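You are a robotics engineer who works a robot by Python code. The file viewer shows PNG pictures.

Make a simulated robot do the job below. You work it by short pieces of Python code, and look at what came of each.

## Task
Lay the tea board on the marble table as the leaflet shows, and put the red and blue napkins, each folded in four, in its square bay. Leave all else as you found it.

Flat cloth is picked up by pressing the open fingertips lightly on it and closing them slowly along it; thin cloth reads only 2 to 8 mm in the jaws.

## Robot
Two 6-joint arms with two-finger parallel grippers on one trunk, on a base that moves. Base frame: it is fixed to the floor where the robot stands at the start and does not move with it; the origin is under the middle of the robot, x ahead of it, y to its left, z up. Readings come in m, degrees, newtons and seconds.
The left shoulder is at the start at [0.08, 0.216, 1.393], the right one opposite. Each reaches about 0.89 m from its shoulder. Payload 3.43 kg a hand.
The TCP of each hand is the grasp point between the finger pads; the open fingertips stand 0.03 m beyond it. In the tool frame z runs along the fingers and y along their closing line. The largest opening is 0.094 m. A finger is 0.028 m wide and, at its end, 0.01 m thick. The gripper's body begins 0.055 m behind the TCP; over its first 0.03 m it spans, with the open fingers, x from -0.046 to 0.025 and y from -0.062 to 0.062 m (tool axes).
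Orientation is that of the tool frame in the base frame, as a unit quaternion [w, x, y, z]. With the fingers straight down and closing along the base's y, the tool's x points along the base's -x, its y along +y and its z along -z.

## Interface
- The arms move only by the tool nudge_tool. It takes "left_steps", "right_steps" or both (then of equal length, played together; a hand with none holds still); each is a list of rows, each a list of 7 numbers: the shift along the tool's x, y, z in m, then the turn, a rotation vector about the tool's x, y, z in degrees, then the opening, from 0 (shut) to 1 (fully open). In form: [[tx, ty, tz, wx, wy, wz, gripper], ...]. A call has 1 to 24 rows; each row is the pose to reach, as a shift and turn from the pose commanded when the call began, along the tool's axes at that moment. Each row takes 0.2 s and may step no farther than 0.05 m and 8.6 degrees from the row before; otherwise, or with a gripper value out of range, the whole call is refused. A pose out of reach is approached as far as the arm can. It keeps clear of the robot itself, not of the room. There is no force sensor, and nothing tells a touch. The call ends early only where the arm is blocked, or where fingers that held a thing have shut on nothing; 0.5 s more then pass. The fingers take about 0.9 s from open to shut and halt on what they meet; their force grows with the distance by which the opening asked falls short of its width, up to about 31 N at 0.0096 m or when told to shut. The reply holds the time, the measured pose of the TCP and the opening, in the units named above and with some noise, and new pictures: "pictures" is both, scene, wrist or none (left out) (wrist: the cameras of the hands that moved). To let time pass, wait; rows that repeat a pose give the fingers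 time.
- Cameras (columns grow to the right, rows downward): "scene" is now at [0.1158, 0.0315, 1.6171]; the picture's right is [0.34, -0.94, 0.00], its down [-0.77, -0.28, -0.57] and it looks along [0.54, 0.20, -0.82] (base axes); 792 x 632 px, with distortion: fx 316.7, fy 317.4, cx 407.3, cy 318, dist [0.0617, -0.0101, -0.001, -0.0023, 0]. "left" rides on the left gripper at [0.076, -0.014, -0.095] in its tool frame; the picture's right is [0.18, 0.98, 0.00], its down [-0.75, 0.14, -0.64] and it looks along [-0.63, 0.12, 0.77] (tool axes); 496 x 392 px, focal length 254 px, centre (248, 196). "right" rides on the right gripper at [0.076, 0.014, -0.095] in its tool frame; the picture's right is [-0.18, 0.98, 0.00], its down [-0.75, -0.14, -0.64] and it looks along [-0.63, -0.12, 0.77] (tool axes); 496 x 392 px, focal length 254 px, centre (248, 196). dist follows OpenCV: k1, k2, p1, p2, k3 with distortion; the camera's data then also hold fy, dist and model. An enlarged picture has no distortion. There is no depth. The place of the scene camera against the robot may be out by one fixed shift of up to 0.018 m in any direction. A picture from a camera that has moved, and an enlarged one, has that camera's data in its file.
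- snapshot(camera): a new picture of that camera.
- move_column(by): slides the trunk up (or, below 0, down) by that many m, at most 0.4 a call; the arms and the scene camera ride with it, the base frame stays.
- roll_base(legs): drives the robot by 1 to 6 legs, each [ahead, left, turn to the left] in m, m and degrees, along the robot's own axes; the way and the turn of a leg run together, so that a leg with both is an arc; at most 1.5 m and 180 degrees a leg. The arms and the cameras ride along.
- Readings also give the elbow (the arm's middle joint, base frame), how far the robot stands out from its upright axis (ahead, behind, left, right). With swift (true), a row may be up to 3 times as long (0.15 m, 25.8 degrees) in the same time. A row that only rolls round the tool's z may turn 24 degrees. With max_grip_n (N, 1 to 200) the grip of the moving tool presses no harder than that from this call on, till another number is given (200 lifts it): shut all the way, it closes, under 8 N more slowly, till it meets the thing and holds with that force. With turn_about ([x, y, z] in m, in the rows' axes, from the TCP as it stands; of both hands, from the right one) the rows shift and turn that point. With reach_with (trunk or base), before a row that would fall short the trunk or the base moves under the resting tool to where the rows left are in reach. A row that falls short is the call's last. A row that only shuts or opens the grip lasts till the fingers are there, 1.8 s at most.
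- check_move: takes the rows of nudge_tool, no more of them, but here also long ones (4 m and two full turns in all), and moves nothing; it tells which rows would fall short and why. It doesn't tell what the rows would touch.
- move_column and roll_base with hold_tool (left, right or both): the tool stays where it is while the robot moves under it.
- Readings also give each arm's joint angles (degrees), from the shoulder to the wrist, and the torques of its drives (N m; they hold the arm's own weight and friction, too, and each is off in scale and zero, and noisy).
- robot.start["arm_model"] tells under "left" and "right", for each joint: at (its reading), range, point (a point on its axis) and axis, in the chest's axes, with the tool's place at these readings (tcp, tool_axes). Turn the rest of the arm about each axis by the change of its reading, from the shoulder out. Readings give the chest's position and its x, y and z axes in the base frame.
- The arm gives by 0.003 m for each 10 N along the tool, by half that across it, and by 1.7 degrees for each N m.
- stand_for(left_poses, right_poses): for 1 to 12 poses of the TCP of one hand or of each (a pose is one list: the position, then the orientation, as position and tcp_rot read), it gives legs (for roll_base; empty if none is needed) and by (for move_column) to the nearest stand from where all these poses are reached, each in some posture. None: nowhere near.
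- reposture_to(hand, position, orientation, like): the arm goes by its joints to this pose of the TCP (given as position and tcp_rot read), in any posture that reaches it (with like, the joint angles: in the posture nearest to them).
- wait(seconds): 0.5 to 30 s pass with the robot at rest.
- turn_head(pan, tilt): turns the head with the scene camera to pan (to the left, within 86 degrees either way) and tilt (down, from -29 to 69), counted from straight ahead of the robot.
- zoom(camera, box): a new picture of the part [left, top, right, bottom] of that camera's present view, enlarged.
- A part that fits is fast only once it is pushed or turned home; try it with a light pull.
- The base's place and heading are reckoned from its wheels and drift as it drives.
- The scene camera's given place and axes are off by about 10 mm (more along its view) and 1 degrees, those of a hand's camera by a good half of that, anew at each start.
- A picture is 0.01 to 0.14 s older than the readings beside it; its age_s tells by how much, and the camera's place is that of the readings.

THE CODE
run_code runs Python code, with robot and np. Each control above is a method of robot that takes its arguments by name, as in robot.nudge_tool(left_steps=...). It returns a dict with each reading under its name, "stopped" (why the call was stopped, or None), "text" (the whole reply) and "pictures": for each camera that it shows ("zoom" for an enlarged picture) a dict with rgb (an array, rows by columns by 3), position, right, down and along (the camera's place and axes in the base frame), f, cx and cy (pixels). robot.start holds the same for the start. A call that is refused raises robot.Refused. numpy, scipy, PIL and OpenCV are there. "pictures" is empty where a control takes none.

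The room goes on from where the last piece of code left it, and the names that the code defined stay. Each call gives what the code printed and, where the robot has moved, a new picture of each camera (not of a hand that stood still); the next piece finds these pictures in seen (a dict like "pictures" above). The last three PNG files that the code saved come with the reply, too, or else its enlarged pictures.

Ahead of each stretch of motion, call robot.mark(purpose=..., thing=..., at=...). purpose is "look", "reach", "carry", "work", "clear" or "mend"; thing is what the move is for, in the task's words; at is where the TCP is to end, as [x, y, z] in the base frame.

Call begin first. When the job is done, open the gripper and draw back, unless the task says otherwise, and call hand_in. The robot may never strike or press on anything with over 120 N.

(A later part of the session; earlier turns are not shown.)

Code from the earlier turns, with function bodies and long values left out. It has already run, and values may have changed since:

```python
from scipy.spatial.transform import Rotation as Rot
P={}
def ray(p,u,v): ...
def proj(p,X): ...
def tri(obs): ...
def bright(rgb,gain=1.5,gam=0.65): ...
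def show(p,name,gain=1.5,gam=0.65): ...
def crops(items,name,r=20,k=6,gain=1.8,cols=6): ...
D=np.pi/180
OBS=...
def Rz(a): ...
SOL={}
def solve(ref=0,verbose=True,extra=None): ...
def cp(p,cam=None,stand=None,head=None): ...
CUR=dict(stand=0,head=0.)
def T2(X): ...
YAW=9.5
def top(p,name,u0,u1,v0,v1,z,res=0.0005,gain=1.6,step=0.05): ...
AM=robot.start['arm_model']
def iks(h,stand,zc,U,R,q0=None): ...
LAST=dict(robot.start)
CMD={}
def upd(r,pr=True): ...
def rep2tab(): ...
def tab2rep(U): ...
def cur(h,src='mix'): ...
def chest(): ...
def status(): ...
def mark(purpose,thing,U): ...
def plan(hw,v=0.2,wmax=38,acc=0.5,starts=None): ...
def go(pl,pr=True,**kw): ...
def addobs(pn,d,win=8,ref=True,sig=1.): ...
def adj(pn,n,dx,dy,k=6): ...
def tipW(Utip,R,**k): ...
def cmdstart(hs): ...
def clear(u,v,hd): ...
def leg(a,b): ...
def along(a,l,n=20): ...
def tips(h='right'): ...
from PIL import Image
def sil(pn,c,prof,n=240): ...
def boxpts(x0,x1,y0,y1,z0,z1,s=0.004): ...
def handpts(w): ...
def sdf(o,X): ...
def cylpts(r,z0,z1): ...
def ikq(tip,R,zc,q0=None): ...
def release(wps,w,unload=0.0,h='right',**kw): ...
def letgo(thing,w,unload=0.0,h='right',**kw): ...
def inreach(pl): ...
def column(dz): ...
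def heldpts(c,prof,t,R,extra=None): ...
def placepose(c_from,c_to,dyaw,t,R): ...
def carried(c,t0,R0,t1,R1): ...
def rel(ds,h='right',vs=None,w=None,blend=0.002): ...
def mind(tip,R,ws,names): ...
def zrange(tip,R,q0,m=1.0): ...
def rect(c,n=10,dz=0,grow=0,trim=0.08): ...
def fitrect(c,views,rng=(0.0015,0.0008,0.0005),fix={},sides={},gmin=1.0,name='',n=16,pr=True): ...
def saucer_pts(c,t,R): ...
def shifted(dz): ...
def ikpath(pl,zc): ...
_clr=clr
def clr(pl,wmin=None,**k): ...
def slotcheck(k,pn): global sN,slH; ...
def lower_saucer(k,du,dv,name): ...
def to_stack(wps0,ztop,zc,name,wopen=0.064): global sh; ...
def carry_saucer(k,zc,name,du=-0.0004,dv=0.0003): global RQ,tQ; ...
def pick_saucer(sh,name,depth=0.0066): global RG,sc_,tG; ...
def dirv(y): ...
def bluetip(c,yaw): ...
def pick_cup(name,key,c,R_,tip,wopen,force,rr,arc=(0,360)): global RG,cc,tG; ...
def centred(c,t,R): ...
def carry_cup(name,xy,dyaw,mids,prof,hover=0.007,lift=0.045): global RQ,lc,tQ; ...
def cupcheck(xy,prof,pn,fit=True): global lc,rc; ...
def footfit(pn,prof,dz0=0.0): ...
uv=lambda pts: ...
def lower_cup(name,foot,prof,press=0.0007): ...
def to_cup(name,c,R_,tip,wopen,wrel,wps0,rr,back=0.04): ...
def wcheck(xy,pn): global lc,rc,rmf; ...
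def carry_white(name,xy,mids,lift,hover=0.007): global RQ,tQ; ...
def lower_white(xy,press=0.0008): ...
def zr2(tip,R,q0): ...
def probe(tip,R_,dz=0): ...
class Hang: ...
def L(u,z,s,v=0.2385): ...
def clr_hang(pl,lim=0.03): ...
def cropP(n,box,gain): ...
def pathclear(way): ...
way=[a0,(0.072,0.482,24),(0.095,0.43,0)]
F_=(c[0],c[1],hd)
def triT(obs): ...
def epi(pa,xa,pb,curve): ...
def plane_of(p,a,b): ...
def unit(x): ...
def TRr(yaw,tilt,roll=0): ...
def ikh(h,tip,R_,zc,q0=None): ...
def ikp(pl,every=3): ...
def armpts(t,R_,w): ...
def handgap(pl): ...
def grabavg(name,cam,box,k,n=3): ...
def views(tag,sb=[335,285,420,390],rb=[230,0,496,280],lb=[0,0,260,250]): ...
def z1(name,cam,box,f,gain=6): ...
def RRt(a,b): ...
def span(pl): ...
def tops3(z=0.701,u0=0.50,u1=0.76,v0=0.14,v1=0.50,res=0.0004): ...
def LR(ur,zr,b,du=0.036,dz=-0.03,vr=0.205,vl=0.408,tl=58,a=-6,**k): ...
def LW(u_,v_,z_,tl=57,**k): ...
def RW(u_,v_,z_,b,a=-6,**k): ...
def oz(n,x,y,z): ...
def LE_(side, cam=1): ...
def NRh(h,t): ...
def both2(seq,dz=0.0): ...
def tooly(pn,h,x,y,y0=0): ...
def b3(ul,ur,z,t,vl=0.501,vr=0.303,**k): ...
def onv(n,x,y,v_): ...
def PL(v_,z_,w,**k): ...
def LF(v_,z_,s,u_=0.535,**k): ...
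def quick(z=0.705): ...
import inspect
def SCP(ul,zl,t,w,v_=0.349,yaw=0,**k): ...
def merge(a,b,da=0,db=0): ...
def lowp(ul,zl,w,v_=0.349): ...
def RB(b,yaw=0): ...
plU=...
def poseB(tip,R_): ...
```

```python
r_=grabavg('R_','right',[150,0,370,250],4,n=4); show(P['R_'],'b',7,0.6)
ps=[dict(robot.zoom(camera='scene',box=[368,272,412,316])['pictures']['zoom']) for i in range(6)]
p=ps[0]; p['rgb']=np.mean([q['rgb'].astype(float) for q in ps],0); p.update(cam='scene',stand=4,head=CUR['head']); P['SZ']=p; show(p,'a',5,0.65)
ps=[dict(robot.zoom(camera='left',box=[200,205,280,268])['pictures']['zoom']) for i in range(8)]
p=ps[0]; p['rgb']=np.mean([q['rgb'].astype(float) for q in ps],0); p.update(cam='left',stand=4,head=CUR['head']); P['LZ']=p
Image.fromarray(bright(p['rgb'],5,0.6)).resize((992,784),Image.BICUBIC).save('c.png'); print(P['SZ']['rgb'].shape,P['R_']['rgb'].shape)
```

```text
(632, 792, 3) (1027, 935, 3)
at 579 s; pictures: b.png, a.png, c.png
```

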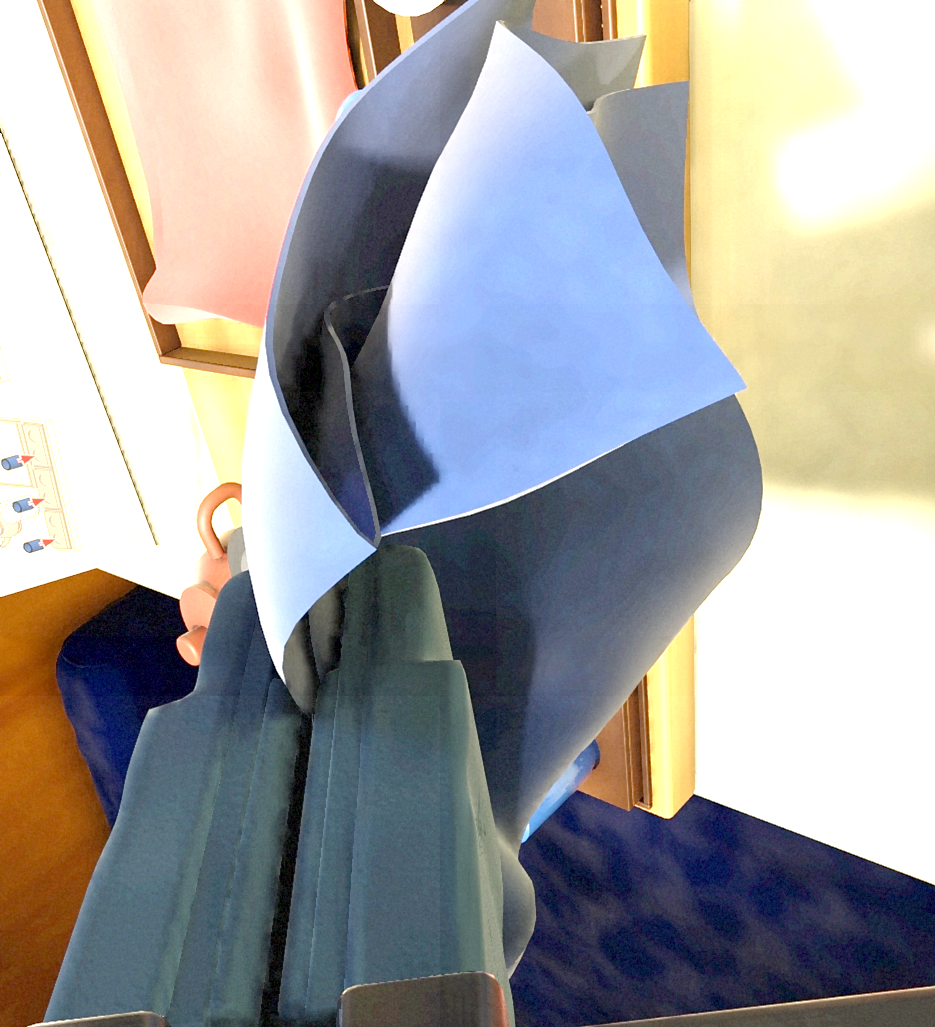

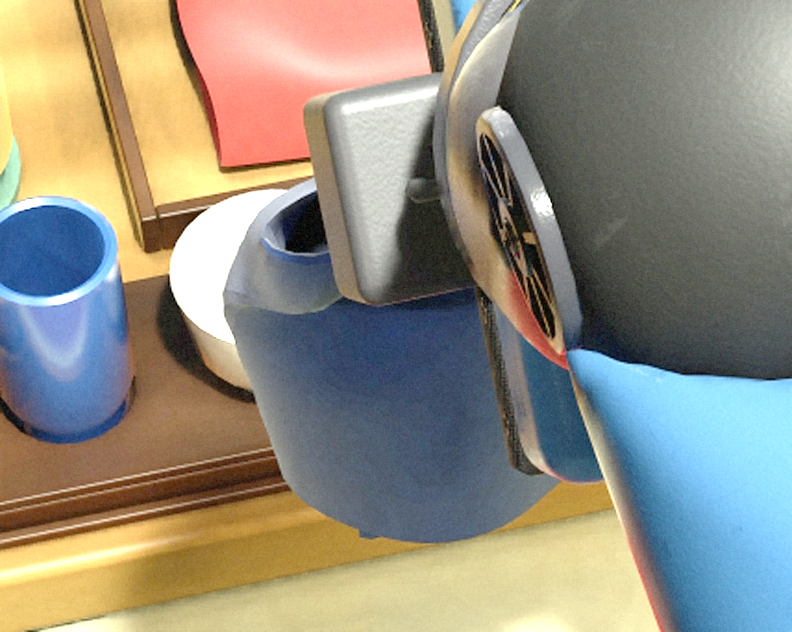

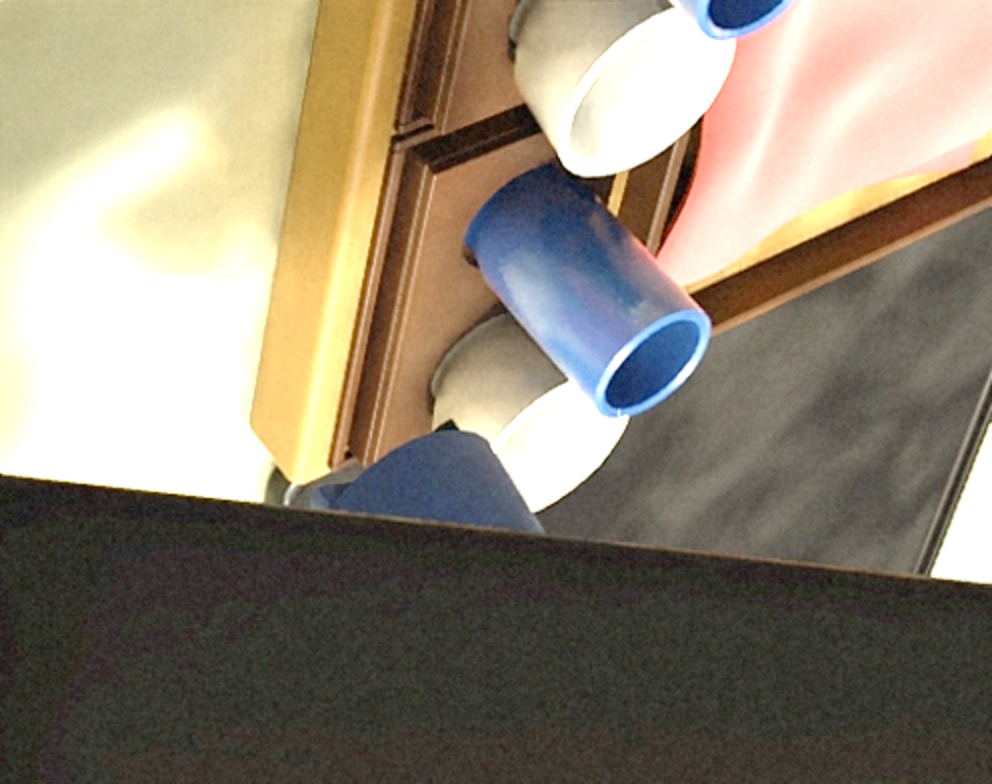

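```python
c,hd=chest(); way=[(c[0],c[1],hd),(0.072,0.482,24),(0.1765,0.469,46.1)]
cs,L_=pathclear(way); print(cs.round(3).T, L_)
print([leg(a,b) for a,b in zip(way[:-1],way[1:])])
sts=[way[0]]+[x for a,b in zip(way[:-1],way[1:]) for x in along(a,leg(a,b),4)]
for zc in (1.30,):
    q=np.array(LAST['right_joint angles'])
    for s_ in sts:
        q,e,el=iks('right',np.array(s_),zc,*CMD['right'],q); print(np.round(s_,3),q.tolist(),e,el)
    for (u_,z_,b) in [(0.8,0.91,30),(0.9,0.91,20),(1.012,0.86,20),(1.047,0.836,20),(1.047,0.836,32),(1.008,0.82,20),(0.975,0.805,20),(0.935,0.75,20)]:
        R_=RB(b); q,e,el=iks('right',np.array(way[-1]),zc,np.array([u_,0.243,z_])-0.03*R_[:,2],R_,q); print('   ',u_,z_,b,q.tolist(),e,el)
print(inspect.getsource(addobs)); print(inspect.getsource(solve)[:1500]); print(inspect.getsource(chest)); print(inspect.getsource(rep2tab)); print(F_,{k:v for k,v in SOL.items() if k.startswith('stand')})
```

```text
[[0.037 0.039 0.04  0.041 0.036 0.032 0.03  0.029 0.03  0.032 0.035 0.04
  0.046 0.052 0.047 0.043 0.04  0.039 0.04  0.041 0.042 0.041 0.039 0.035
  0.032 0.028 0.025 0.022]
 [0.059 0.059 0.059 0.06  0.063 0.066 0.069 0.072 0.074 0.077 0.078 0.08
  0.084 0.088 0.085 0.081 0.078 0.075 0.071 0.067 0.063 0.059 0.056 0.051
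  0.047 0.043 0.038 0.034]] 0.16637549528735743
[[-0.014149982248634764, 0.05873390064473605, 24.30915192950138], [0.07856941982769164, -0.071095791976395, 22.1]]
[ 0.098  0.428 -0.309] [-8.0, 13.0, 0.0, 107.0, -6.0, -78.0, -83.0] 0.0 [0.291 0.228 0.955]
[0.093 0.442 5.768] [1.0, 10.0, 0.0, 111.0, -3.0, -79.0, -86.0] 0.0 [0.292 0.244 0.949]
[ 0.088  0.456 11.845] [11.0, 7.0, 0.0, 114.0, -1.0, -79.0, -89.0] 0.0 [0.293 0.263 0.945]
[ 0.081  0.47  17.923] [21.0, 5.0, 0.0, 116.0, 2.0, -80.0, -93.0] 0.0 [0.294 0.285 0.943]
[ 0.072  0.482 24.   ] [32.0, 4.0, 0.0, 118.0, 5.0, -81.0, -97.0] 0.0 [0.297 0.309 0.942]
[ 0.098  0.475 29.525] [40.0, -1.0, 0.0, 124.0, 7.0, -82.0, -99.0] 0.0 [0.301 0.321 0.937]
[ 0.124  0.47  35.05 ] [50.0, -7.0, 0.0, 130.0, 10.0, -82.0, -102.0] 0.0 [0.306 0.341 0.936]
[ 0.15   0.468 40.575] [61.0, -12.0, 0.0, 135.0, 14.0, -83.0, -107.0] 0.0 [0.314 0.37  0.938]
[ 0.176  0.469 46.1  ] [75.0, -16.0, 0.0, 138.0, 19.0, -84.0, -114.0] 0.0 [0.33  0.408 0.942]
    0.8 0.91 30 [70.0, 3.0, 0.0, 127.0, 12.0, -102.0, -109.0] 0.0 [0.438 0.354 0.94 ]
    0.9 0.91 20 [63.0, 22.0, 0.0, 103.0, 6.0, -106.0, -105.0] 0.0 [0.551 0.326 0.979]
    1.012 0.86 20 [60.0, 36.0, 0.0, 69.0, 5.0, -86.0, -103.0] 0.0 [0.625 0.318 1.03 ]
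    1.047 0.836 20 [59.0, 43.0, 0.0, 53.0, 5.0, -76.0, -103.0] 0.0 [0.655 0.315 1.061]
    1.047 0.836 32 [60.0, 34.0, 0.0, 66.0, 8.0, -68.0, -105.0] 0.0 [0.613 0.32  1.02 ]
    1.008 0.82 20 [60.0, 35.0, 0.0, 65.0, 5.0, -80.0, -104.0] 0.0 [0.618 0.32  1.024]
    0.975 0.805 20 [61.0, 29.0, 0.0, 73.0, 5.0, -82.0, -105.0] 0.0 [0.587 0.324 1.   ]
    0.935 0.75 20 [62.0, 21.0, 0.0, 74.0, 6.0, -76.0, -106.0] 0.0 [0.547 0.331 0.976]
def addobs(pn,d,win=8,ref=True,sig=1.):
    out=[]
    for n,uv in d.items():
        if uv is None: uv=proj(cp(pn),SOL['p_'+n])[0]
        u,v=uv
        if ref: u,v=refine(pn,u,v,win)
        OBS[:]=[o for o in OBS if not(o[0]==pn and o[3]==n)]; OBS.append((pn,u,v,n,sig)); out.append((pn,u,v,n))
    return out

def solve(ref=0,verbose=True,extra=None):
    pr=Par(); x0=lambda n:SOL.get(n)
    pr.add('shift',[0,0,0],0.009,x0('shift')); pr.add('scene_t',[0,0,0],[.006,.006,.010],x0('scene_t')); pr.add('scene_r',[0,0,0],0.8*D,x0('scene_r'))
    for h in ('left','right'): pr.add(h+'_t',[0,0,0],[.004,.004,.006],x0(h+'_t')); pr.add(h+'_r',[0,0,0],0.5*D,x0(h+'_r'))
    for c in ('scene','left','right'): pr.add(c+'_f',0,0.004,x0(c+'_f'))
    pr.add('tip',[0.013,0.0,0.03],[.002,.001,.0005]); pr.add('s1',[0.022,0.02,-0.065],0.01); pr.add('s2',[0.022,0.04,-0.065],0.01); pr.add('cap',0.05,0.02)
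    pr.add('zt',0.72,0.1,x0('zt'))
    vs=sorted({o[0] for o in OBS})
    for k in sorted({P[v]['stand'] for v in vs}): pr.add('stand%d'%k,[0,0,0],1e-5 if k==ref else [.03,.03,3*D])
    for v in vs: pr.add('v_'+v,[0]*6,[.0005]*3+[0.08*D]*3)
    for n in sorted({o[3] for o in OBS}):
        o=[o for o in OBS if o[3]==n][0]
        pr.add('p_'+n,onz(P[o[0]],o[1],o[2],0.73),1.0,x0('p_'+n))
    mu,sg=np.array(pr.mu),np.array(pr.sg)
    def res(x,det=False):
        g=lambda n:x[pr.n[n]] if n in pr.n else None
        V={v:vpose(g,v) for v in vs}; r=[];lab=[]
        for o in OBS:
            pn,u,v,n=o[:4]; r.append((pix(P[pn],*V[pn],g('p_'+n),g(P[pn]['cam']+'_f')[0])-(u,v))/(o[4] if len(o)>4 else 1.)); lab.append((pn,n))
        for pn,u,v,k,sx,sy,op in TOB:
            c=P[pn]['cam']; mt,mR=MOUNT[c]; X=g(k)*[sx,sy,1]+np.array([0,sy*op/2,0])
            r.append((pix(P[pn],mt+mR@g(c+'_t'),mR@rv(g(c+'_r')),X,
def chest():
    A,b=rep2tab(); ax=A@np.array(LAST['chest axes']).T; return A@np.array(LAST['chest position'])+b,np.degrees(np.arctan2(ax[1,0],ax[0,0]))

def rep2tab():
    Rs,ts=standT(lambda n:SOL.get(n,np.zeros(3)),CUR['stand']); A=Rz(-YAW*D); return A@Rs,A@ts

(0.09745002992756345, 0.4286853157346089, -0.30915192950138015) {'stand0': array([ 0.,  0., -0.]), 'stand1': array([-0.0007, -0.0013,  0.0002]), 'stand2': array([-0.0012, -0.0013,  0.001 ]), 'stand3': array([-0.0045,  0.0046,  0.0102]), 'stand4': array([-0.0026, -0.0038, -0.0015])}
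at 579 s; pictures: none, as the robot has not moved
```

```python
pl=plan({'right':[tipW([0.78,0.252,0.912],RB(24),v=0.08)]},v=0.08,wmax=22,acc=0.3,starts=cmdstart(['right']))
ok=inreach(pl); Q=ikp(pl); q=Q['right'][-1]
for s_ in sts:
    q,e,el=iks('right',np.array(s_),1.30,*pl['path']['right'][-1][:2],q); print(np.round(s_,3),q.tolist(),e,el)
assert ok
mark('carry','blue napkin',pl['path']['right'][-1][0]); go(pl)
r_=grabavg('R_','right',[150,0,370,250],4,n=2); show(P['R_'],'b',7,0.6)
ps=[dict(robot.zoom(camera='scene',box=[360,255,440,319])['pictures']['zoom']) for i in range(4)]
p=ps[0]; p['rgb']=np.mean([q['rgb'].astype(float) for q in ps],0); p.update(cam='scene',stand=4,head=CUR['head']); P['SZ']=p; show(p,'a',5,0.65)
ps=[dict(robot.zoom(camera='left',box=[220,190,320,269])['pictures']['zoom']) for i in range(6)]
p=ps[0]; p['rgb']=np.mean([q['rgb'].astype(float) for q in ps],0); p.update(cam='left',stand=4,head=CUR['head']); P['LZ']=p
Image.fromarray(bright(p['rgb'],5,0.6)).resize((992,784),Image.BICUBIC).save('c.png')
```

```text
right 6 rows; worst e 0.0 max step [1, 4, 0, 5, 1, 4, 1] min|J6| 77.9 end [-5, 30, 0, 89, -2, -95, -86] J7 -86.0 -82.8 J5 -5.7 -2.0
[ 0.098  0.428 -0.309] [-5.0, 30.0, 0.0, 89.0, -2.0, -95.0, -86.0] 0.0 [0.39  0.229 1.005]
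[0.093 0.442 5.768] [4.0, 27.0, 0.0, 94.0, -1.0, -97.0, -88.0] 0.0 [0.393 0.242 0.995]
[ 0.088  0.456 11.845] [13.0, 25.0, 0.0, 98.0, 0.0, -98.0, -91.0] 0.0 [0.397 0.258 0.987]
[ 0.081  0.47  17.923] [22.0, 23.0, 0.0, 100.0, 2.0, -100.0, -94.0] 0.0 [0.4   0.275 0.982]
[ 0.072  0.482 24.   ] [32.0, 22.0, 0.0, 102.0, 3.0, -100.0, -97.0] 0.0 [0.404 0.293 0.979]
[ 0.098  0.475 29.525] [40.0, 17.0, 0.0, 110.0, 4.0, -103.0, -98.0] 0.0 [0.413 0.301 0.965]
[ 0.124  0.47  35.05 ] [48.0, 12.0, 0.0, 117.0, 6.0, -106.0, -101.0] 0.0 [0.423 0.314 0.954]
[ 0.15   0.468 40.575] [58.0, 8.0, 0.0, 123.0, 7.0, -108.0, -104.0] 0.0 [0.433 0.331 0.946]
[ 0.176  0.469 46.1  ] [69.0, 4.0, 0.0, 128.0, 10.0, -110.0, -108.0] 0.0 [0.444 0.353 0.941]
t 580.9 chest [0.0975 0.4278 1.2998] -0.31
  left [0.574  0.656  0.9996] read-cam [ 0.5 -1.  -0.5] z [ 0.602  0.001 -0.799] y [0.799 0.001 0.602] w 0.054 q [2.8, 1.3, 0.0, 140.0, 1.5, -104.2, -91.8] tq [0.61, 7.97, 0.79, 7.4, 0.02, 0.92, 0.08]
  right [0.7673 0.2516 0.9397] read-cam [0.2 0.1 1.4] z [ 0.405  0.003 -0.914] y [-0.914 -0.    -0.405] w 0.0065 q [-4.8, 30.3, 0.0, 89.0, -1.7, -95.5, -86.1] tq [-0.34, 19.14, -0.26, 6.59, 0.0, 0.29, 0.1]
  err right [-0.5 -0.4  0.3] [0.17 0.09 0.09]
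at 582 s; pictures: scene, right, b.png, a.png, c.png
```

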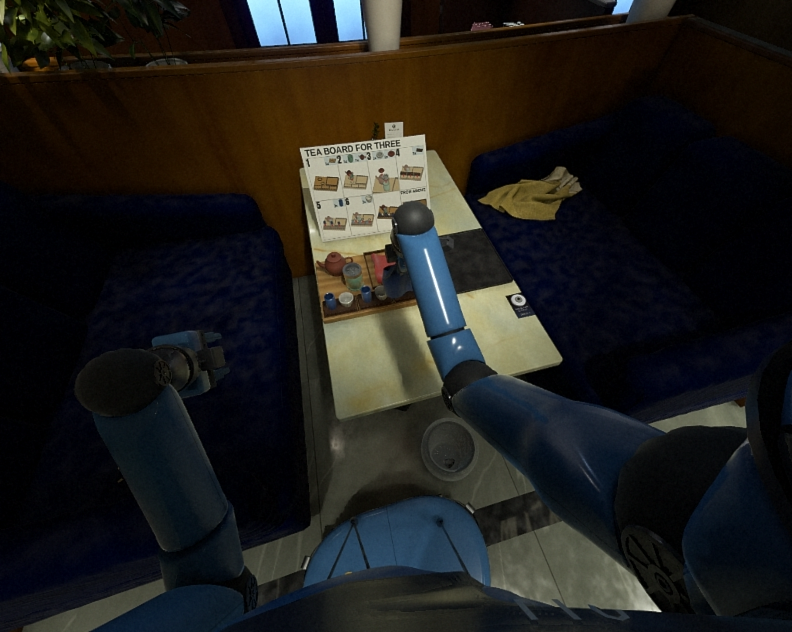

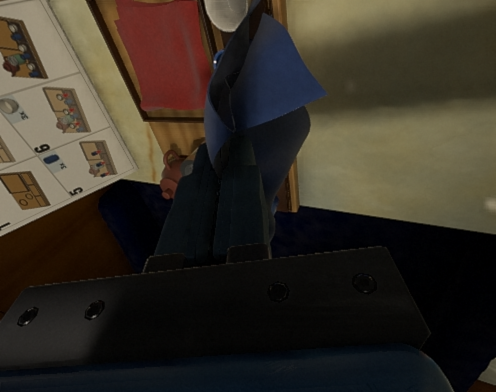

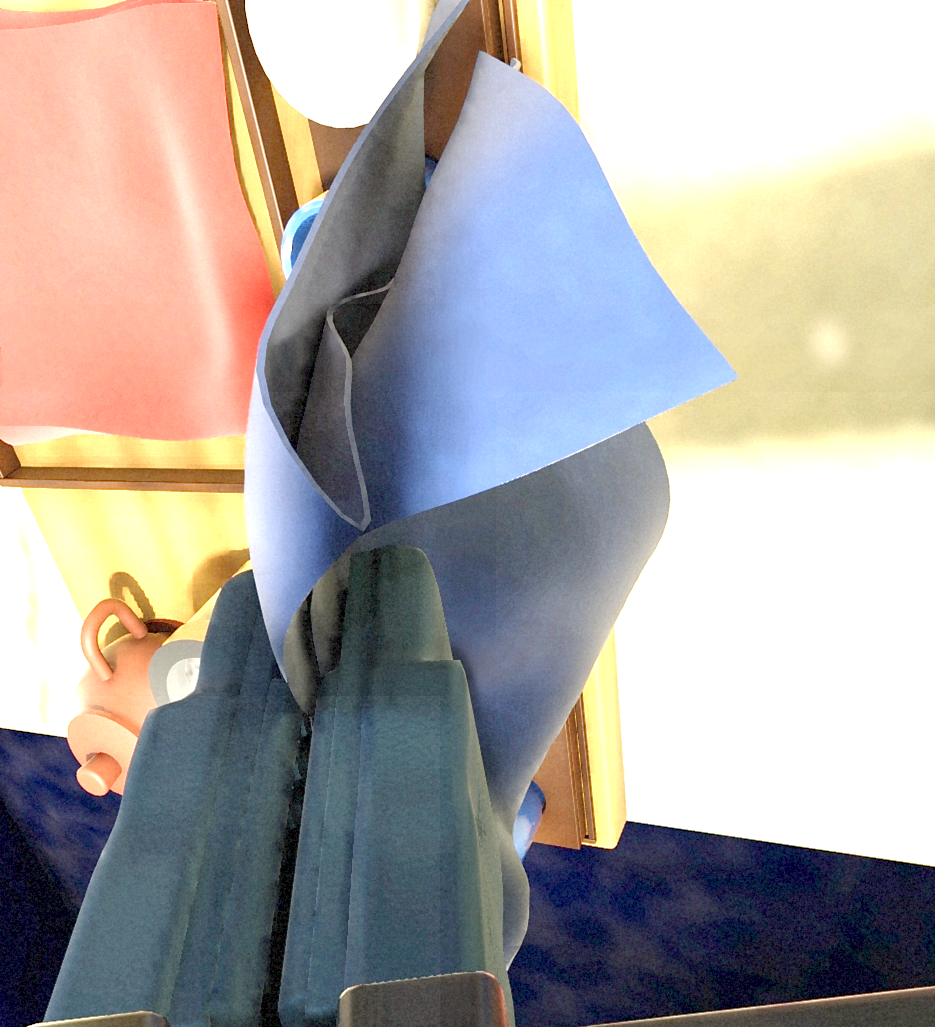

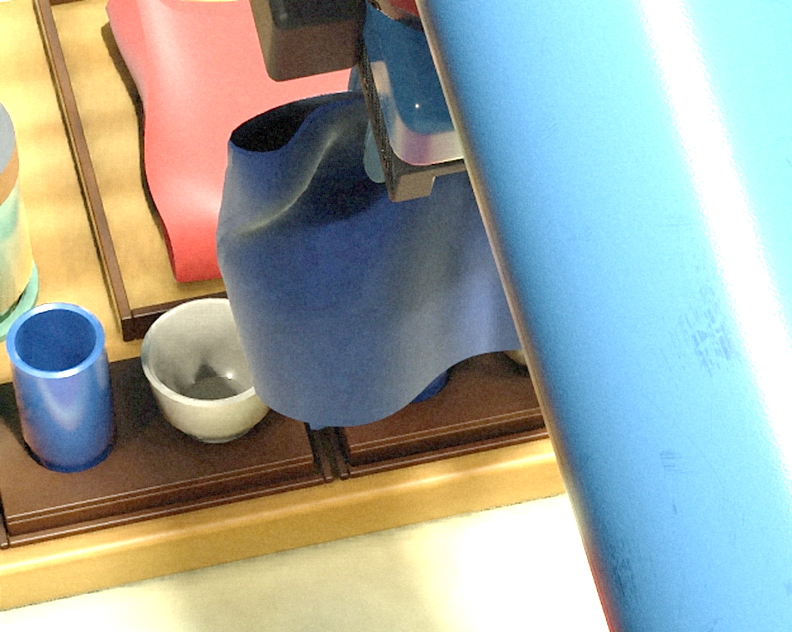

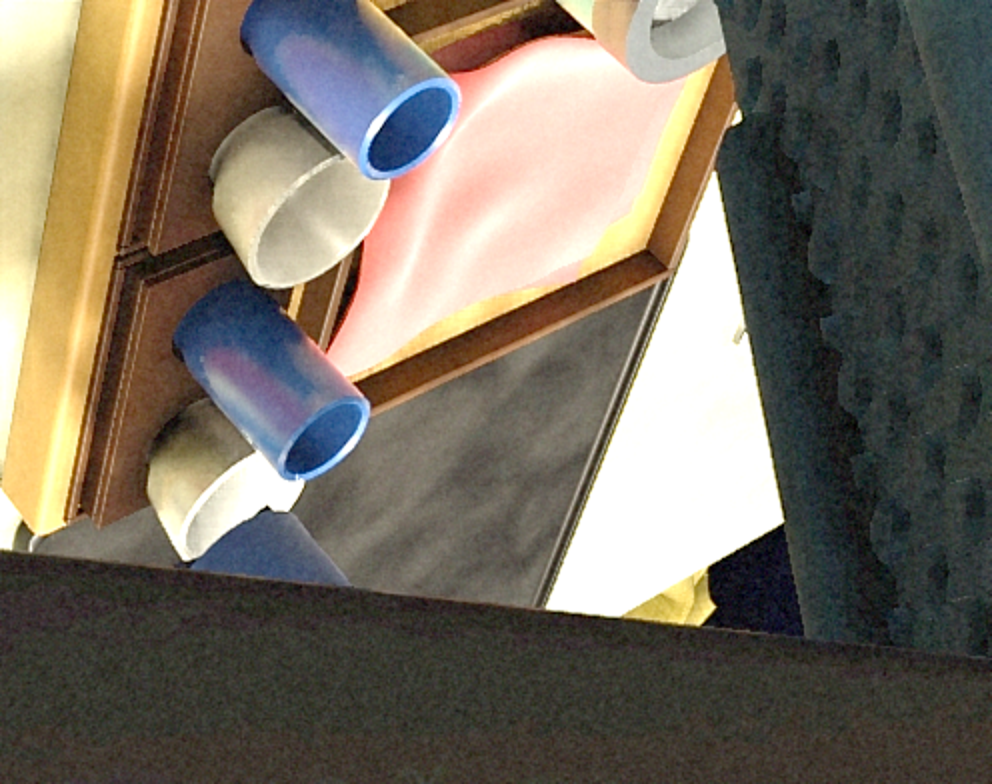

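```python
print('low corner',triT([('SZ',315,428),('LZ',285/2,513/2)]), tips())
P['SZ4']=P['SZ']; P['R4']=P['R_']; P['LZ4']=P['LZ']
c,hd=chest(); way=[(c[0],c[1],hd),(0.072,0.482,24),(0.174,0.4695,46.1)]
cs,L_=pathclear(way); print(cs.min(0))
legs=[leg(a,b) for a,b in zip(way[:-1],way[1:])]; print(legs)
mark('carry','blue napkin',CMD['right'][0])
r=robot.roll_base(legs=legs,hold_tool='right'); print(r['text'][:600]); upd(r)
```

```text
low corner (array([0.7803, 0.2865, 0.813 ]), [0.0147, 0.0147]) [0.7794 0.2517 0.9123]
[0.0242 0.0354]
[[-0.013925593212537914, 0.05875405994565016, 24.30915192950138], [0.07679898266852121, -0.0692392512416044, 22.1]]
clock: 588.8
left_position: [0.1885, 1.0149, 0.9989]
left_tcp_rot: [0.096, 0.29, 0.903, 0.302]
left_width: 0.054
left_joint angles: [2.8, 1.3, 0.0, 140.0, 1.5, -104.3, -91.8]
left_joint torques: [0.93, 7.99, 1.26, 7.38, 0.06, 0.9, 0.04]
left_elbow: [-0.007, 0.723, 0.939]
right_position: [0.7156, 0.3641, 0.9408]
right_tcp_rot: [-0.156, 0.742, -0.638, 0.136]
right_width: 0.0065
right_joint angles: [68.7, 4.6, 0.0, 127.8, 9.7, -109.9, -107.9]
right_joint torques: [-0.56, 10.34, -0.32, 5.87, 0.05, 0.36, 0.08]
right_elbow: [0.382, 0.416, 0.942]
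trunk travel left (down, up): [-0.631, 0.209]
robot x,
t 588.8 chest [0.1744 0.4693 1.2999] 44.64
  left [0.3503 0.9675 0.9999] read-cam [ 1.1 -0.4 -1. ] z [ 0.426  0.426 -0.798] y [0.564 0.564 0.602] w 0.054 q [2.8, 1.3, 0.0, 140.0, 1.5, -104.3, -91.8] tq [0.93, 7.99, 1.26, 7.38, 0.06, 0.9, 0.04]
  right [0.7626 0.2372 0.9396] read-cam [0.1 0.4 1.2] z [ 0.405 -0.007 -0.914] y [-0.914  0.017 -0.405] w 0.0065 q [68.7, 4.6, 0.0, 127.8, 9.7, -109.9, -107.9] tq [-0.56, 10.34, -0.32, 5.87, 0.05, 0.36, 0.08]
at 590 s; pictures: scene, right, left
```

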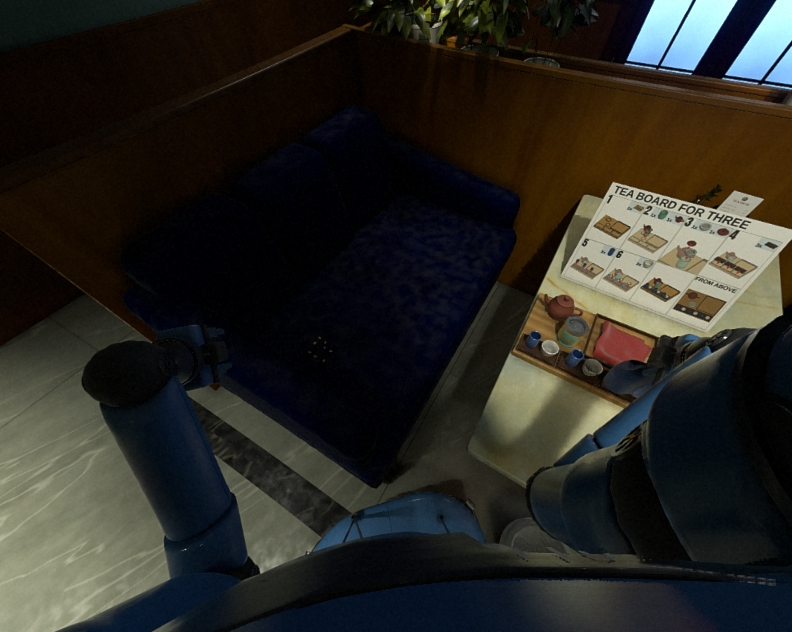

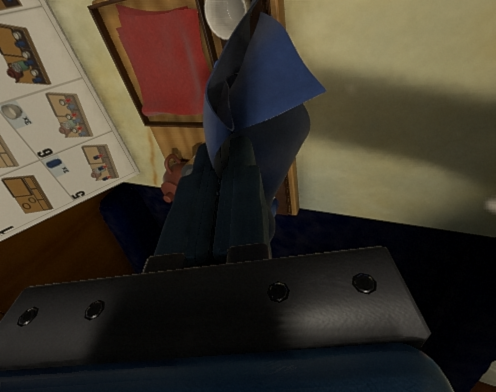

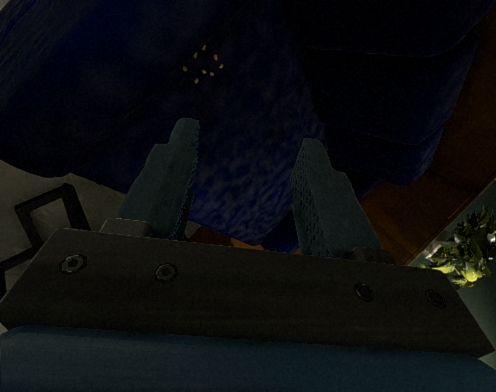

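```python
print(r['text'][600:1500])
CUR['stand']=5; SOL['stand5']=SOL['stand4'].copy()
s=grabavg('SF','scene',[460,170,792,480],3,n=2); show(P['SF'],'a',3,0.65); print(s['rgb'].shape)
rr=grabavg('RF','right',[0,0,320,240],3,n=2); show(P['RF'],'b',4,0.65)
names=[k[2:] for k in SOL if k.startswith('p_')]
for n in names: print(n,T2(SOL['p_'+n]).round(4),proj(cp('SF'),SOL['p_'+n])[0].round(0),proj(cp('RF'),SOL['p_'+n])[0].round(0))
```

```text
y, heading: [0.0945, 0.4946, 54.4]
stands out: [0.52, 0.38, 0.33, 0.61]
chest position: [0.0969, 0.4946, 1.2999]
chest axes: [[0.5846, 0.8113, -0.0005], [-0.8113, 0.5846, -0.0001], [0.0002, 0.0004, 1.0]]
head pan, tilt: [-14.1, 55.0]
(1096, 1126, 3)
bayFL [1.0524 0.323  0.732 ] [552. 510.] [443. 399.]
bayFR [1.0494 0.1594 0.7332] [730. 582.] [274.  57.]
blueFL [0.7981 0.1778 0.7001] [648. 811.] [864. -32.]
blueFR [ 0.794  -0.0714  0.6998] [987. 974.] [  691. -2605.]
blueNL [0.5456 0.1846 0.7002] [ 581. 1106.] [2108. -281.]
blueNR [ 0.542  -0.0647  0.6998] [ 980. 1334.] [-15933.  27482.]
cardFL [ 0.767  -0.0923  0.6993] [1019. 1022.] [  896. -3879.]
cardNL [ 0.6728 -0.0924  0.6994] [1023. 1151.] [ 3364. -9897.]
knob [ 0.8527 -0.1011  0.7301] [1064.  915.] [   11. -3228.]
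leafL [1.1759 0.4556 0.7031] [441. 401.] [428. 533.]
leafR [1.1637 0.0355 0.7024] [860. 566.] [ -18. -262.]
redFL [0.7981 0.4581 0.6999] [329. 664.] [914. 593.]
redFR [0.7943 0.2089 0.6998] [608. 797.] [883.  76.]
redNL [0.5452 0.465  0.7001] [218. 905.] [1499.  678.]
redNR [0.5418 0.2153 0.6997] [ 536. 1087.] [2005.  -82.]
sFR [1.0094 0.0249 0.7359] [892. 678.] [  81. -510.]
slot1FL [0.8779 0.4871 0.7238] [334. 574.] [779. 638.]
slot1NL [0.8151 0.4874 0.723 ] [311. 624.] [878. 653.]
slot3FR [0.8754 0.1626 0.7232] [695. 734.] [623. -28.]
slot3NR [0.8126 0.1629 0.7222] [684. 796.] [793. -73.]
spout [ 1.0191 -0.0108  0.7573] [958. 677.] [-129. -751.]
at 590 s; pictures: a.png, b.png
```

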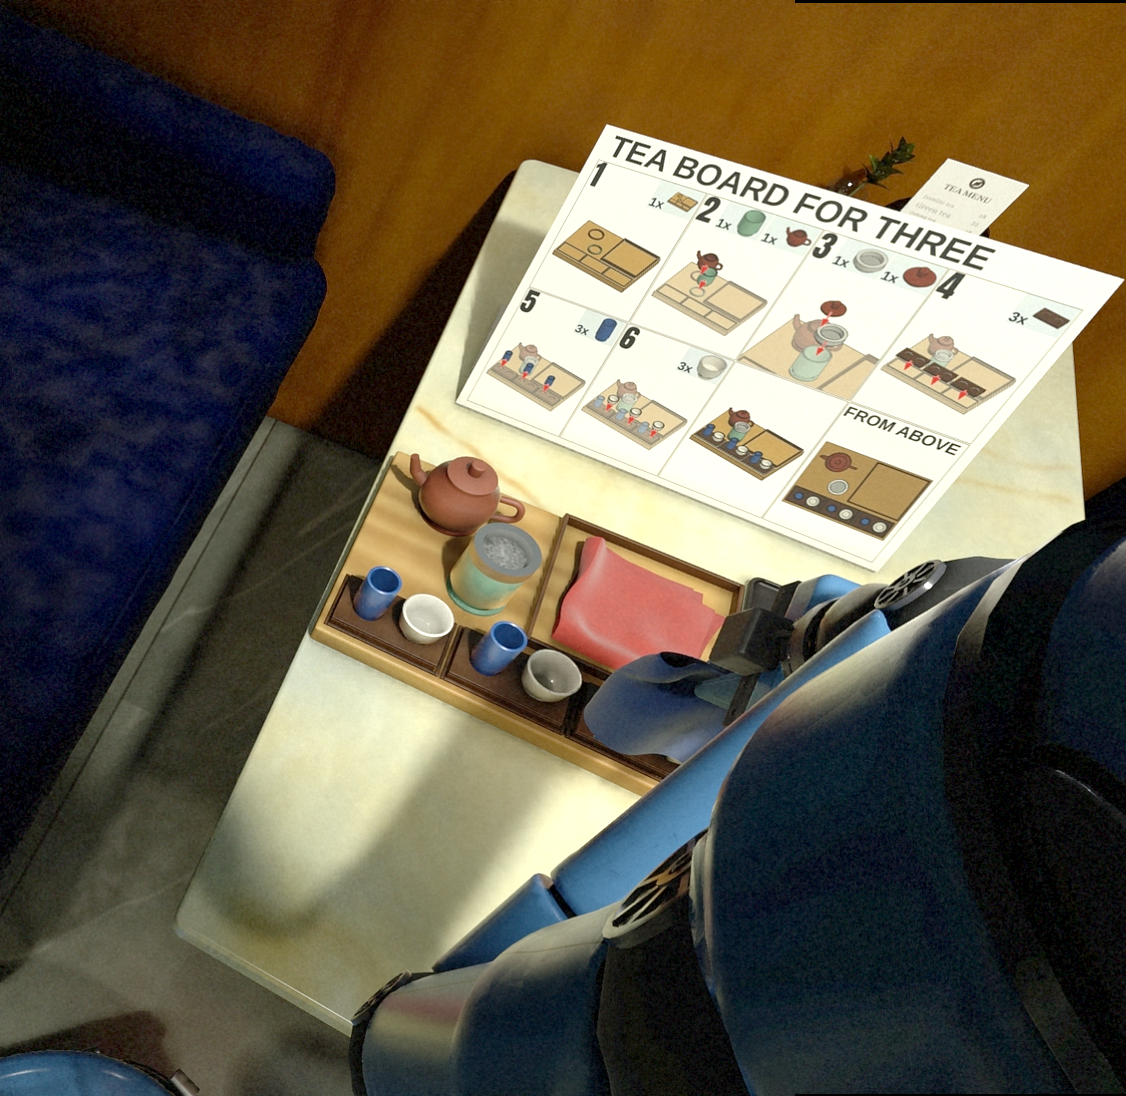

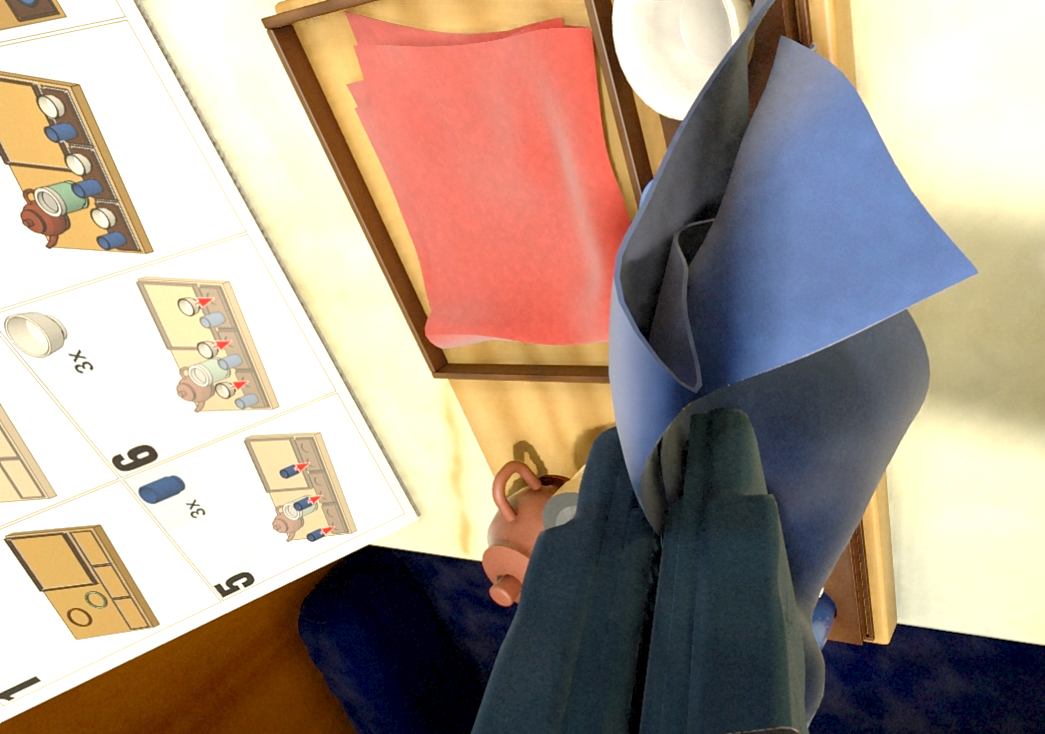

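```python
it=addobs('SF',dict(leafL=(456,403),leafR=(877,571),bayFL=(565,513),slot1FL=(348,575),slot1NL=(325,624)),win=6)
it+=addobs('RF',dict(bayFR=(262,19),bayFL=(433,378),leafL=(417,516)),ref=False)
crops(it,'a',r=16,k=7,gain=3,cols=4); print(it)
solve(verbose=False); print({k:v for k,v in SOL.items() if k.startswith('stand')})
for o in it: print(o[0],o[3],(proj(cp(o[0]),SOL['p_'+o[3]])[0]-[o[1],o[2]]).round(1),T2(SOL['p_'+o[3]]).round(4))
status()
```

```text
[('SF', 454.7029579063036, 401.8972621151162, 'leafL'), ('SF', 876.5775103757112, 571.6859622628174, 'leafR'), ('SF', 566.5273889969324, 513.1003095580062, 'bayFL'), ('SF', 342.18020154808215, 573.8683489901645, 'slot1FL'), ('SF', 316.04939206861934, 624.8928042753181, 'slot1NL'), ('RF', 262, 19, 'bayFR'), ('RF', 433, 378, 'bayFL'), ('RF', 417, 516, 'leafL')]
{'stand0': array([ 0., -0., -0.]), 'stand1': array([-0.0007, -0.0012,  0.0003]), 'stand2': array([-0.0012, -0.0013,  0.0014]), 'stand3': array([-0.0045,  0.0048,  0.0106]), 'stand4': array([-0.0027, -0.0035, -0.0011]), 'stand5': array([-0.0008,  0.0029,  0.018 ])}
SF leafL [-0.2  0.2] [1.1768 0.4558 0.7028]
SF leafR [-0.5  1.7] [1.1649 0.0354 0.7019]
SF bayFL [-2.   0.2] [1.0528 0.323  0.732 ]
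SF slot1FL [1. 0.] [0.8781 0.4872 0.7237]
SF slot1NL [ 3.8 -1.5] [0.8153 0.4875 0.7229]
RF bayFR [-0.1 -0. ] [1.0497 0.1595 0.7331]
RF bayFL [0.2 0.1] [1.0528 0.323  0.732 ]
RF leafL [0.1 0.5] [1.1768 0.4558 0.7028]
t 588.8 chest [0.1726 0.4644 1.2999] 45.76
  left [0.3389 0.966  0.9998] read-cam [ 0.9 -0.4 -0.9] z [ 0.417  0.435 -0.798] y [0.553 0.575 0.602] w 0.054 q [2.8, 1.3, 0.0, 140.0, 1.5, -104.3, -91.8] tq [0.93, 7.99, 1.26, 7.38, 0.06, 0.9, 0.04]
  right [0.7654 0.2438 0.9395] read-cam [-0.1  0.4  1.3] z [ 0.405  0.001 -0.914] y [-0.914 -0.001 -0.405] w 0.0065 q [68.7, 4.6, 0.0, 127.8, 9.7, -109.9, -107.9] tq [-0.56, 10.34, -0.32, 5.87, 0.05, 0.36, 0.08]
at 590 s; pictures: a.png
```

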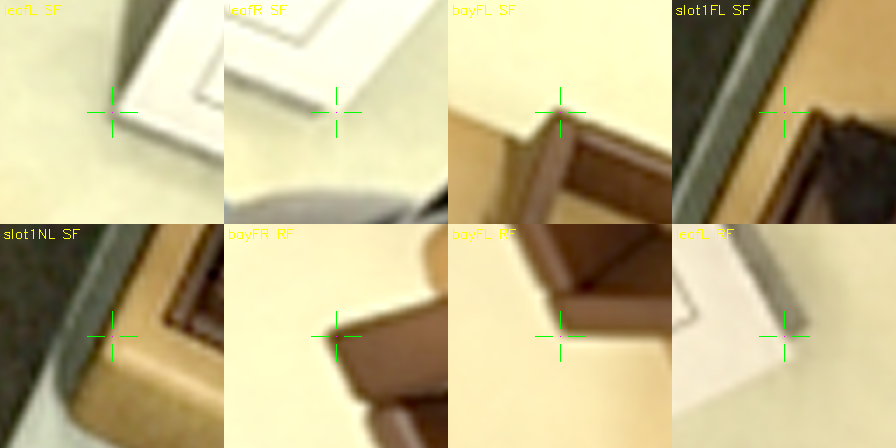

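```python
adj('SF','slot1FL',29,-4,7); adj('SF','slot1NL',50,-14,7); adj('RF','bayFR',-10,-3,7); adj('RF','leafL',10,15,7)
solve(verbose=False); print({k:v for k,v in SOL.items() if k.startswith('stand')})
for o in [o for o in OBS if o[0] in('SF','RF')]: print(o[0],o[3],(proj(cp(o[0]),SOL['p_'+o[3]])[0]-[o[1],o[2]]).round(1),T2(SOL['p_'+o[3]]).round(4))
c,hd=chest(); F_=(c[0],c[1],hd); status()
for h in ('left','right'): CMD[h]=cur(h)
print(clear(*F_))
s=grabavg('S_','scene',[590,335,680,405],6,n=4); show(P['S_'],'a',6,0.65); print(s['rgb'].shape)
top(cp('RF'),'b',0.87,1.07,0.14,0.34,0.725,res=0.00025,gain=3,step=0.02)
top(cp('S_'),'c',0.87,1.07,0.14,0.34,0.725,res=0.00025,gain=3,step=0.02)
```

```text
{'stand0': array([ 0., -0., -0.]), 'stand1': array([-0.0007, -0.0013,  0.0001]), 'stand2': array([-0.0012, -0.0014,  0.0008]), 'stand3': array([-0.0042,  0.0046,  0.0099]), 'stand4': array([-0.0021, -0.004 , -0.0014]), 'stand5': array([-0.0032,  0.0049,  0.0125])}
SF leafL [ 0.7 -0.2] [1.1757 0.4554 0.7031]
SF leafR [0.2 0.2] [1.1636 0.0353 0.7021]
SF bayFL [-0.4 -0.4] [1.0522 0.3228 0.732 ]
SF slot1FL [-0.5  0.6] [0.878  0.4869 0.7237]
SF slot1NL [-0.3  0.6] [0.8152 0.4873 0.723 ]
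RF bayFR [-0.3  0.4] [1.0493 0.1592 0.7329]
RF bayFL [-0. -0.] [1.0522 0.3228 0.732 ]
RF leafL [-0.1 -0.4] [1.1757 0.4554 0.7031]
t 588.8 chest [0.1719 0.47   1.2999] 45.44
  left [0.341  0.9706 0.9998] read-cam [ 0.9 -0.4 -0.9] z [ 0.42   0.432 -0.798] y [0.557 0.572 0.602] w 0.054 q [2.8, 1.3, 0.0, 140.0, 1.5, -104.3, -91.8] tq [0.93, 7.99, 1.26, 7.38, 0.06, 0.9, 0.04]
  right [0.7635 0.2462 0.9395] read-cam [-0.1  0.4  1.3] z [ 0.405 -0.002 -0.914] y [-0.914  0.004 -0.405] w 0.0065 q [68.7, 4.6, 0.0, 127.8, 9.7, -109.9, -107.9] tq [-0.56, 10.34, -0.32, 5.87, 0.05, 0.36, 0.08]
(0.025398962336138434, 0.03593462459965571)
(631, 790, 3)
at 590 s; pictures: a.png, b.png, c.png
```

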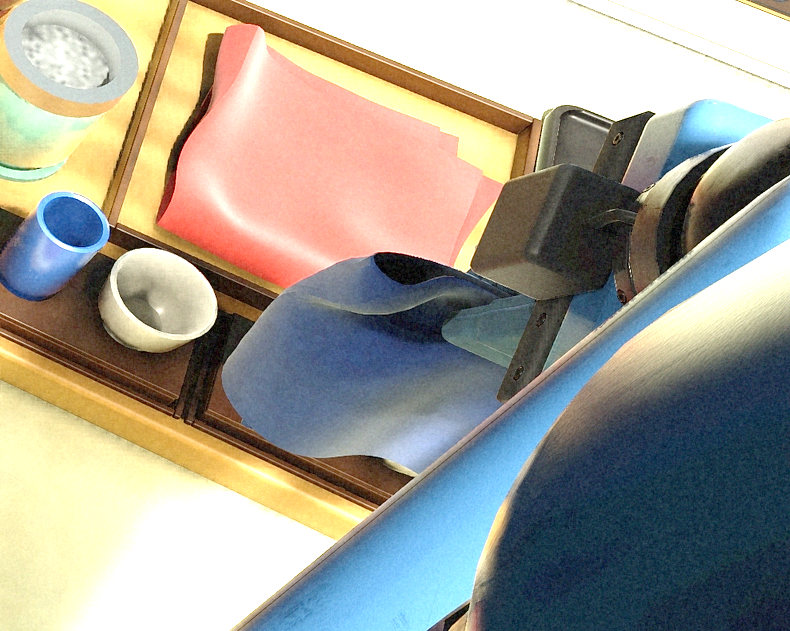

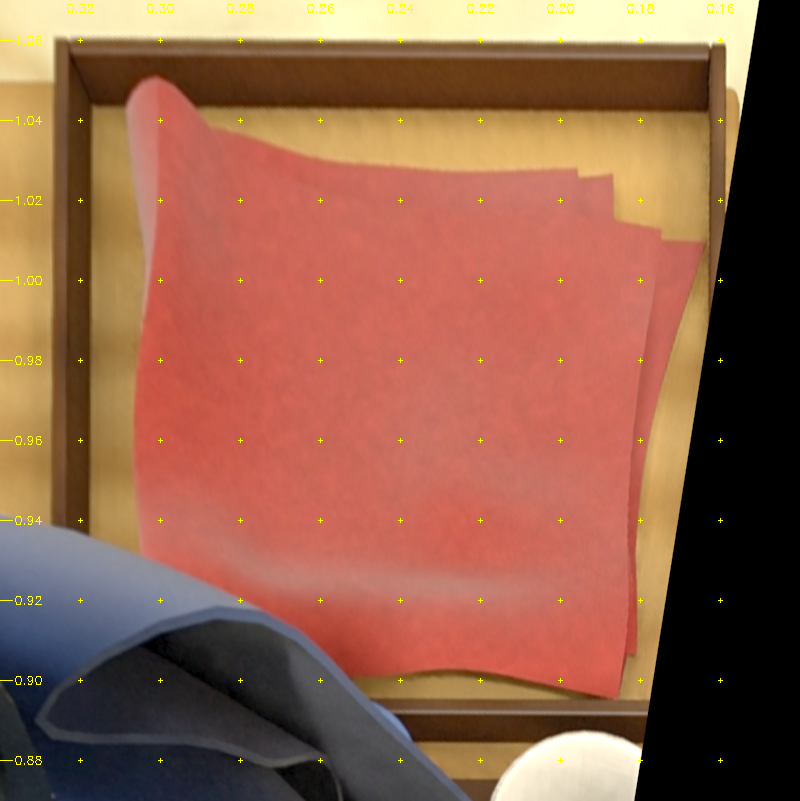

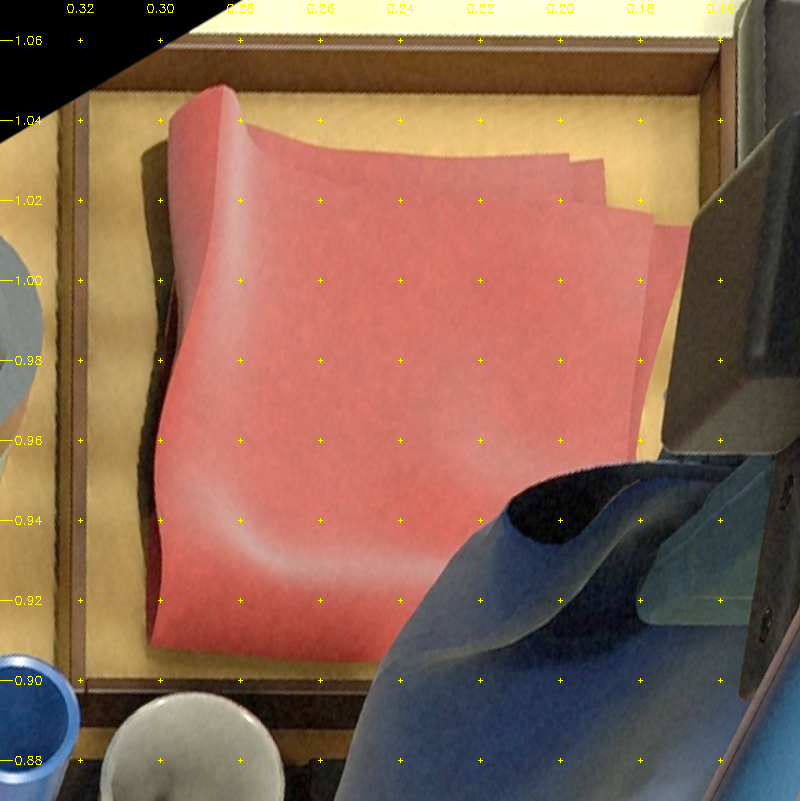

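```python
tp=tips(); d=tp-np.array([0.7794,0.2517,0.9123]); A,b=rep2tab()
p4=cp('SZ4'); p4['position']=p4['position']+Rz(YAW*D)@d
p5=cp('S_'); pR=cp('RF')
def tr2(a,b_):
    X,res=tri([a,b_]); return (T2(X)-tp).round(4),res
def ep2(pa,xa,pb,curve):
    c=np.array(curve,float); best=None
    for i in range(len(c)-1):
        for s in np.linspace(0,1,30):
            x=c[i]+(c[i+1]-c[i])*s; X,res=tri([(pa,*xa),(pb,*x)])
            o1,d1=ray(pa,*xa); e=np.linalg.norm(np.cross(X-o1,d1))
            if best is None or e<best[0]: best=(e,(T2(X)-tp).round(4),x.round(0))
    return best[1],round(best[0],4),best[2]
print('junction',tr2((p4,222,240),(p5,293,290)))
print('upper tube',tr2((p4,230,145),(p5,372,258)))
print('low',tr2((p4,315,428),(p5,243,420)))
cv=[(222,372),(228,395),(243,420),(262,440),(295,458),(345,456),(385,458),(415,475)]
for x in [(258,390),(290,418),(340,425),(385,415),(420,392),(450,365),(490,350),(520,349)]: print(x,ep2(p4,x,p5,cv))
# right camera: points of the right side, at several guessed v
for nm,x in dict(A=(976,271),B=(780,37),tube=(698,390),billow=(928,365)).items():
    print(nm,[(onv('RF',*x,tp[1]+dv)-tp).round(3).tolist() for dv in (-0.07,-0.06,-0.05,-0.035,0,0.03)])
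```

```text
junction (array([ 0.0086,  0.0504, -0.039 ]), [0.0029, 0.0029])
upper tube (array([-0.0067,  0.0484,  0.0131]), [0.003, 0.003])
low (array([-0.0013,  0.0297, -0.1147]), [0.0036, 0.0036])
(258, 390) (array([-0.0367,  0.0519, -0.0539]), 0.0, array([237., 410.]))
(290, 418) (array([-0.0529,  0.0462, -0.0448]), 0.0022, array([262., 440.]))
(340, 425) (array([-0.0113,  0.0245, -0.105 ]), 0.0022, array([262., 440.]))
(385, 415) (array([ 0.0591, -0.0045, -0.198 ]), 0.0, array([250., 427.]))
(420, 392) (array([ 0.0103, -0.0044, -0.1283]), 0.0, array([314., 457.]))
(450, 365) (array([ 0.0158, -0.0151, -0.1254]), 0.0001, array([349., 456.]))
(490, 350) (array([ 0.0372, -0.0335, -0.149 ]), 0.0, array([374., 457.]))
(520, 349) (array([ 0.0649, -0.0516, -0.1861]), 0.0, array([381., 458.]))
A [[-0.069, -0.07, 0.089], [-0.064, -0.06, 0.062], [-0.059, -0.05, 0.035], [-0.052, -0.035, -0.005], [-0.034, -0.0, -0.099], [-0.019, 0.03, -0.179]]
B [[-0.051, -0.07, 0.051], [-0.008, -0.06, -0.053], [0.035, -0.05, -0.157], [0.099, -0.035, -0.313], [0.249, -0.0, -0.676], [0.377, 0.03, -0.988]]
tube [[-0.066, -0.07, 0.093], [-0.055, -0.06, 0.075], [-0.043, -0.05, 0.056], [-0.026, -0.035, 0.029], [0.015, -0.0, -0.035], [0.05, 0.03, -0.089]]
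billow [[-0.069, -0.07, 0.092], [-0.064, -0.06, 0.072], [-0.059, -0.05, 0.052], [-0.052, -0.035, 0.022], [-0.034, -0.0, -0.048], [-0.019, 0.03, -0.107]]
at 590 s; pictures: none, as the robot has not moved
```

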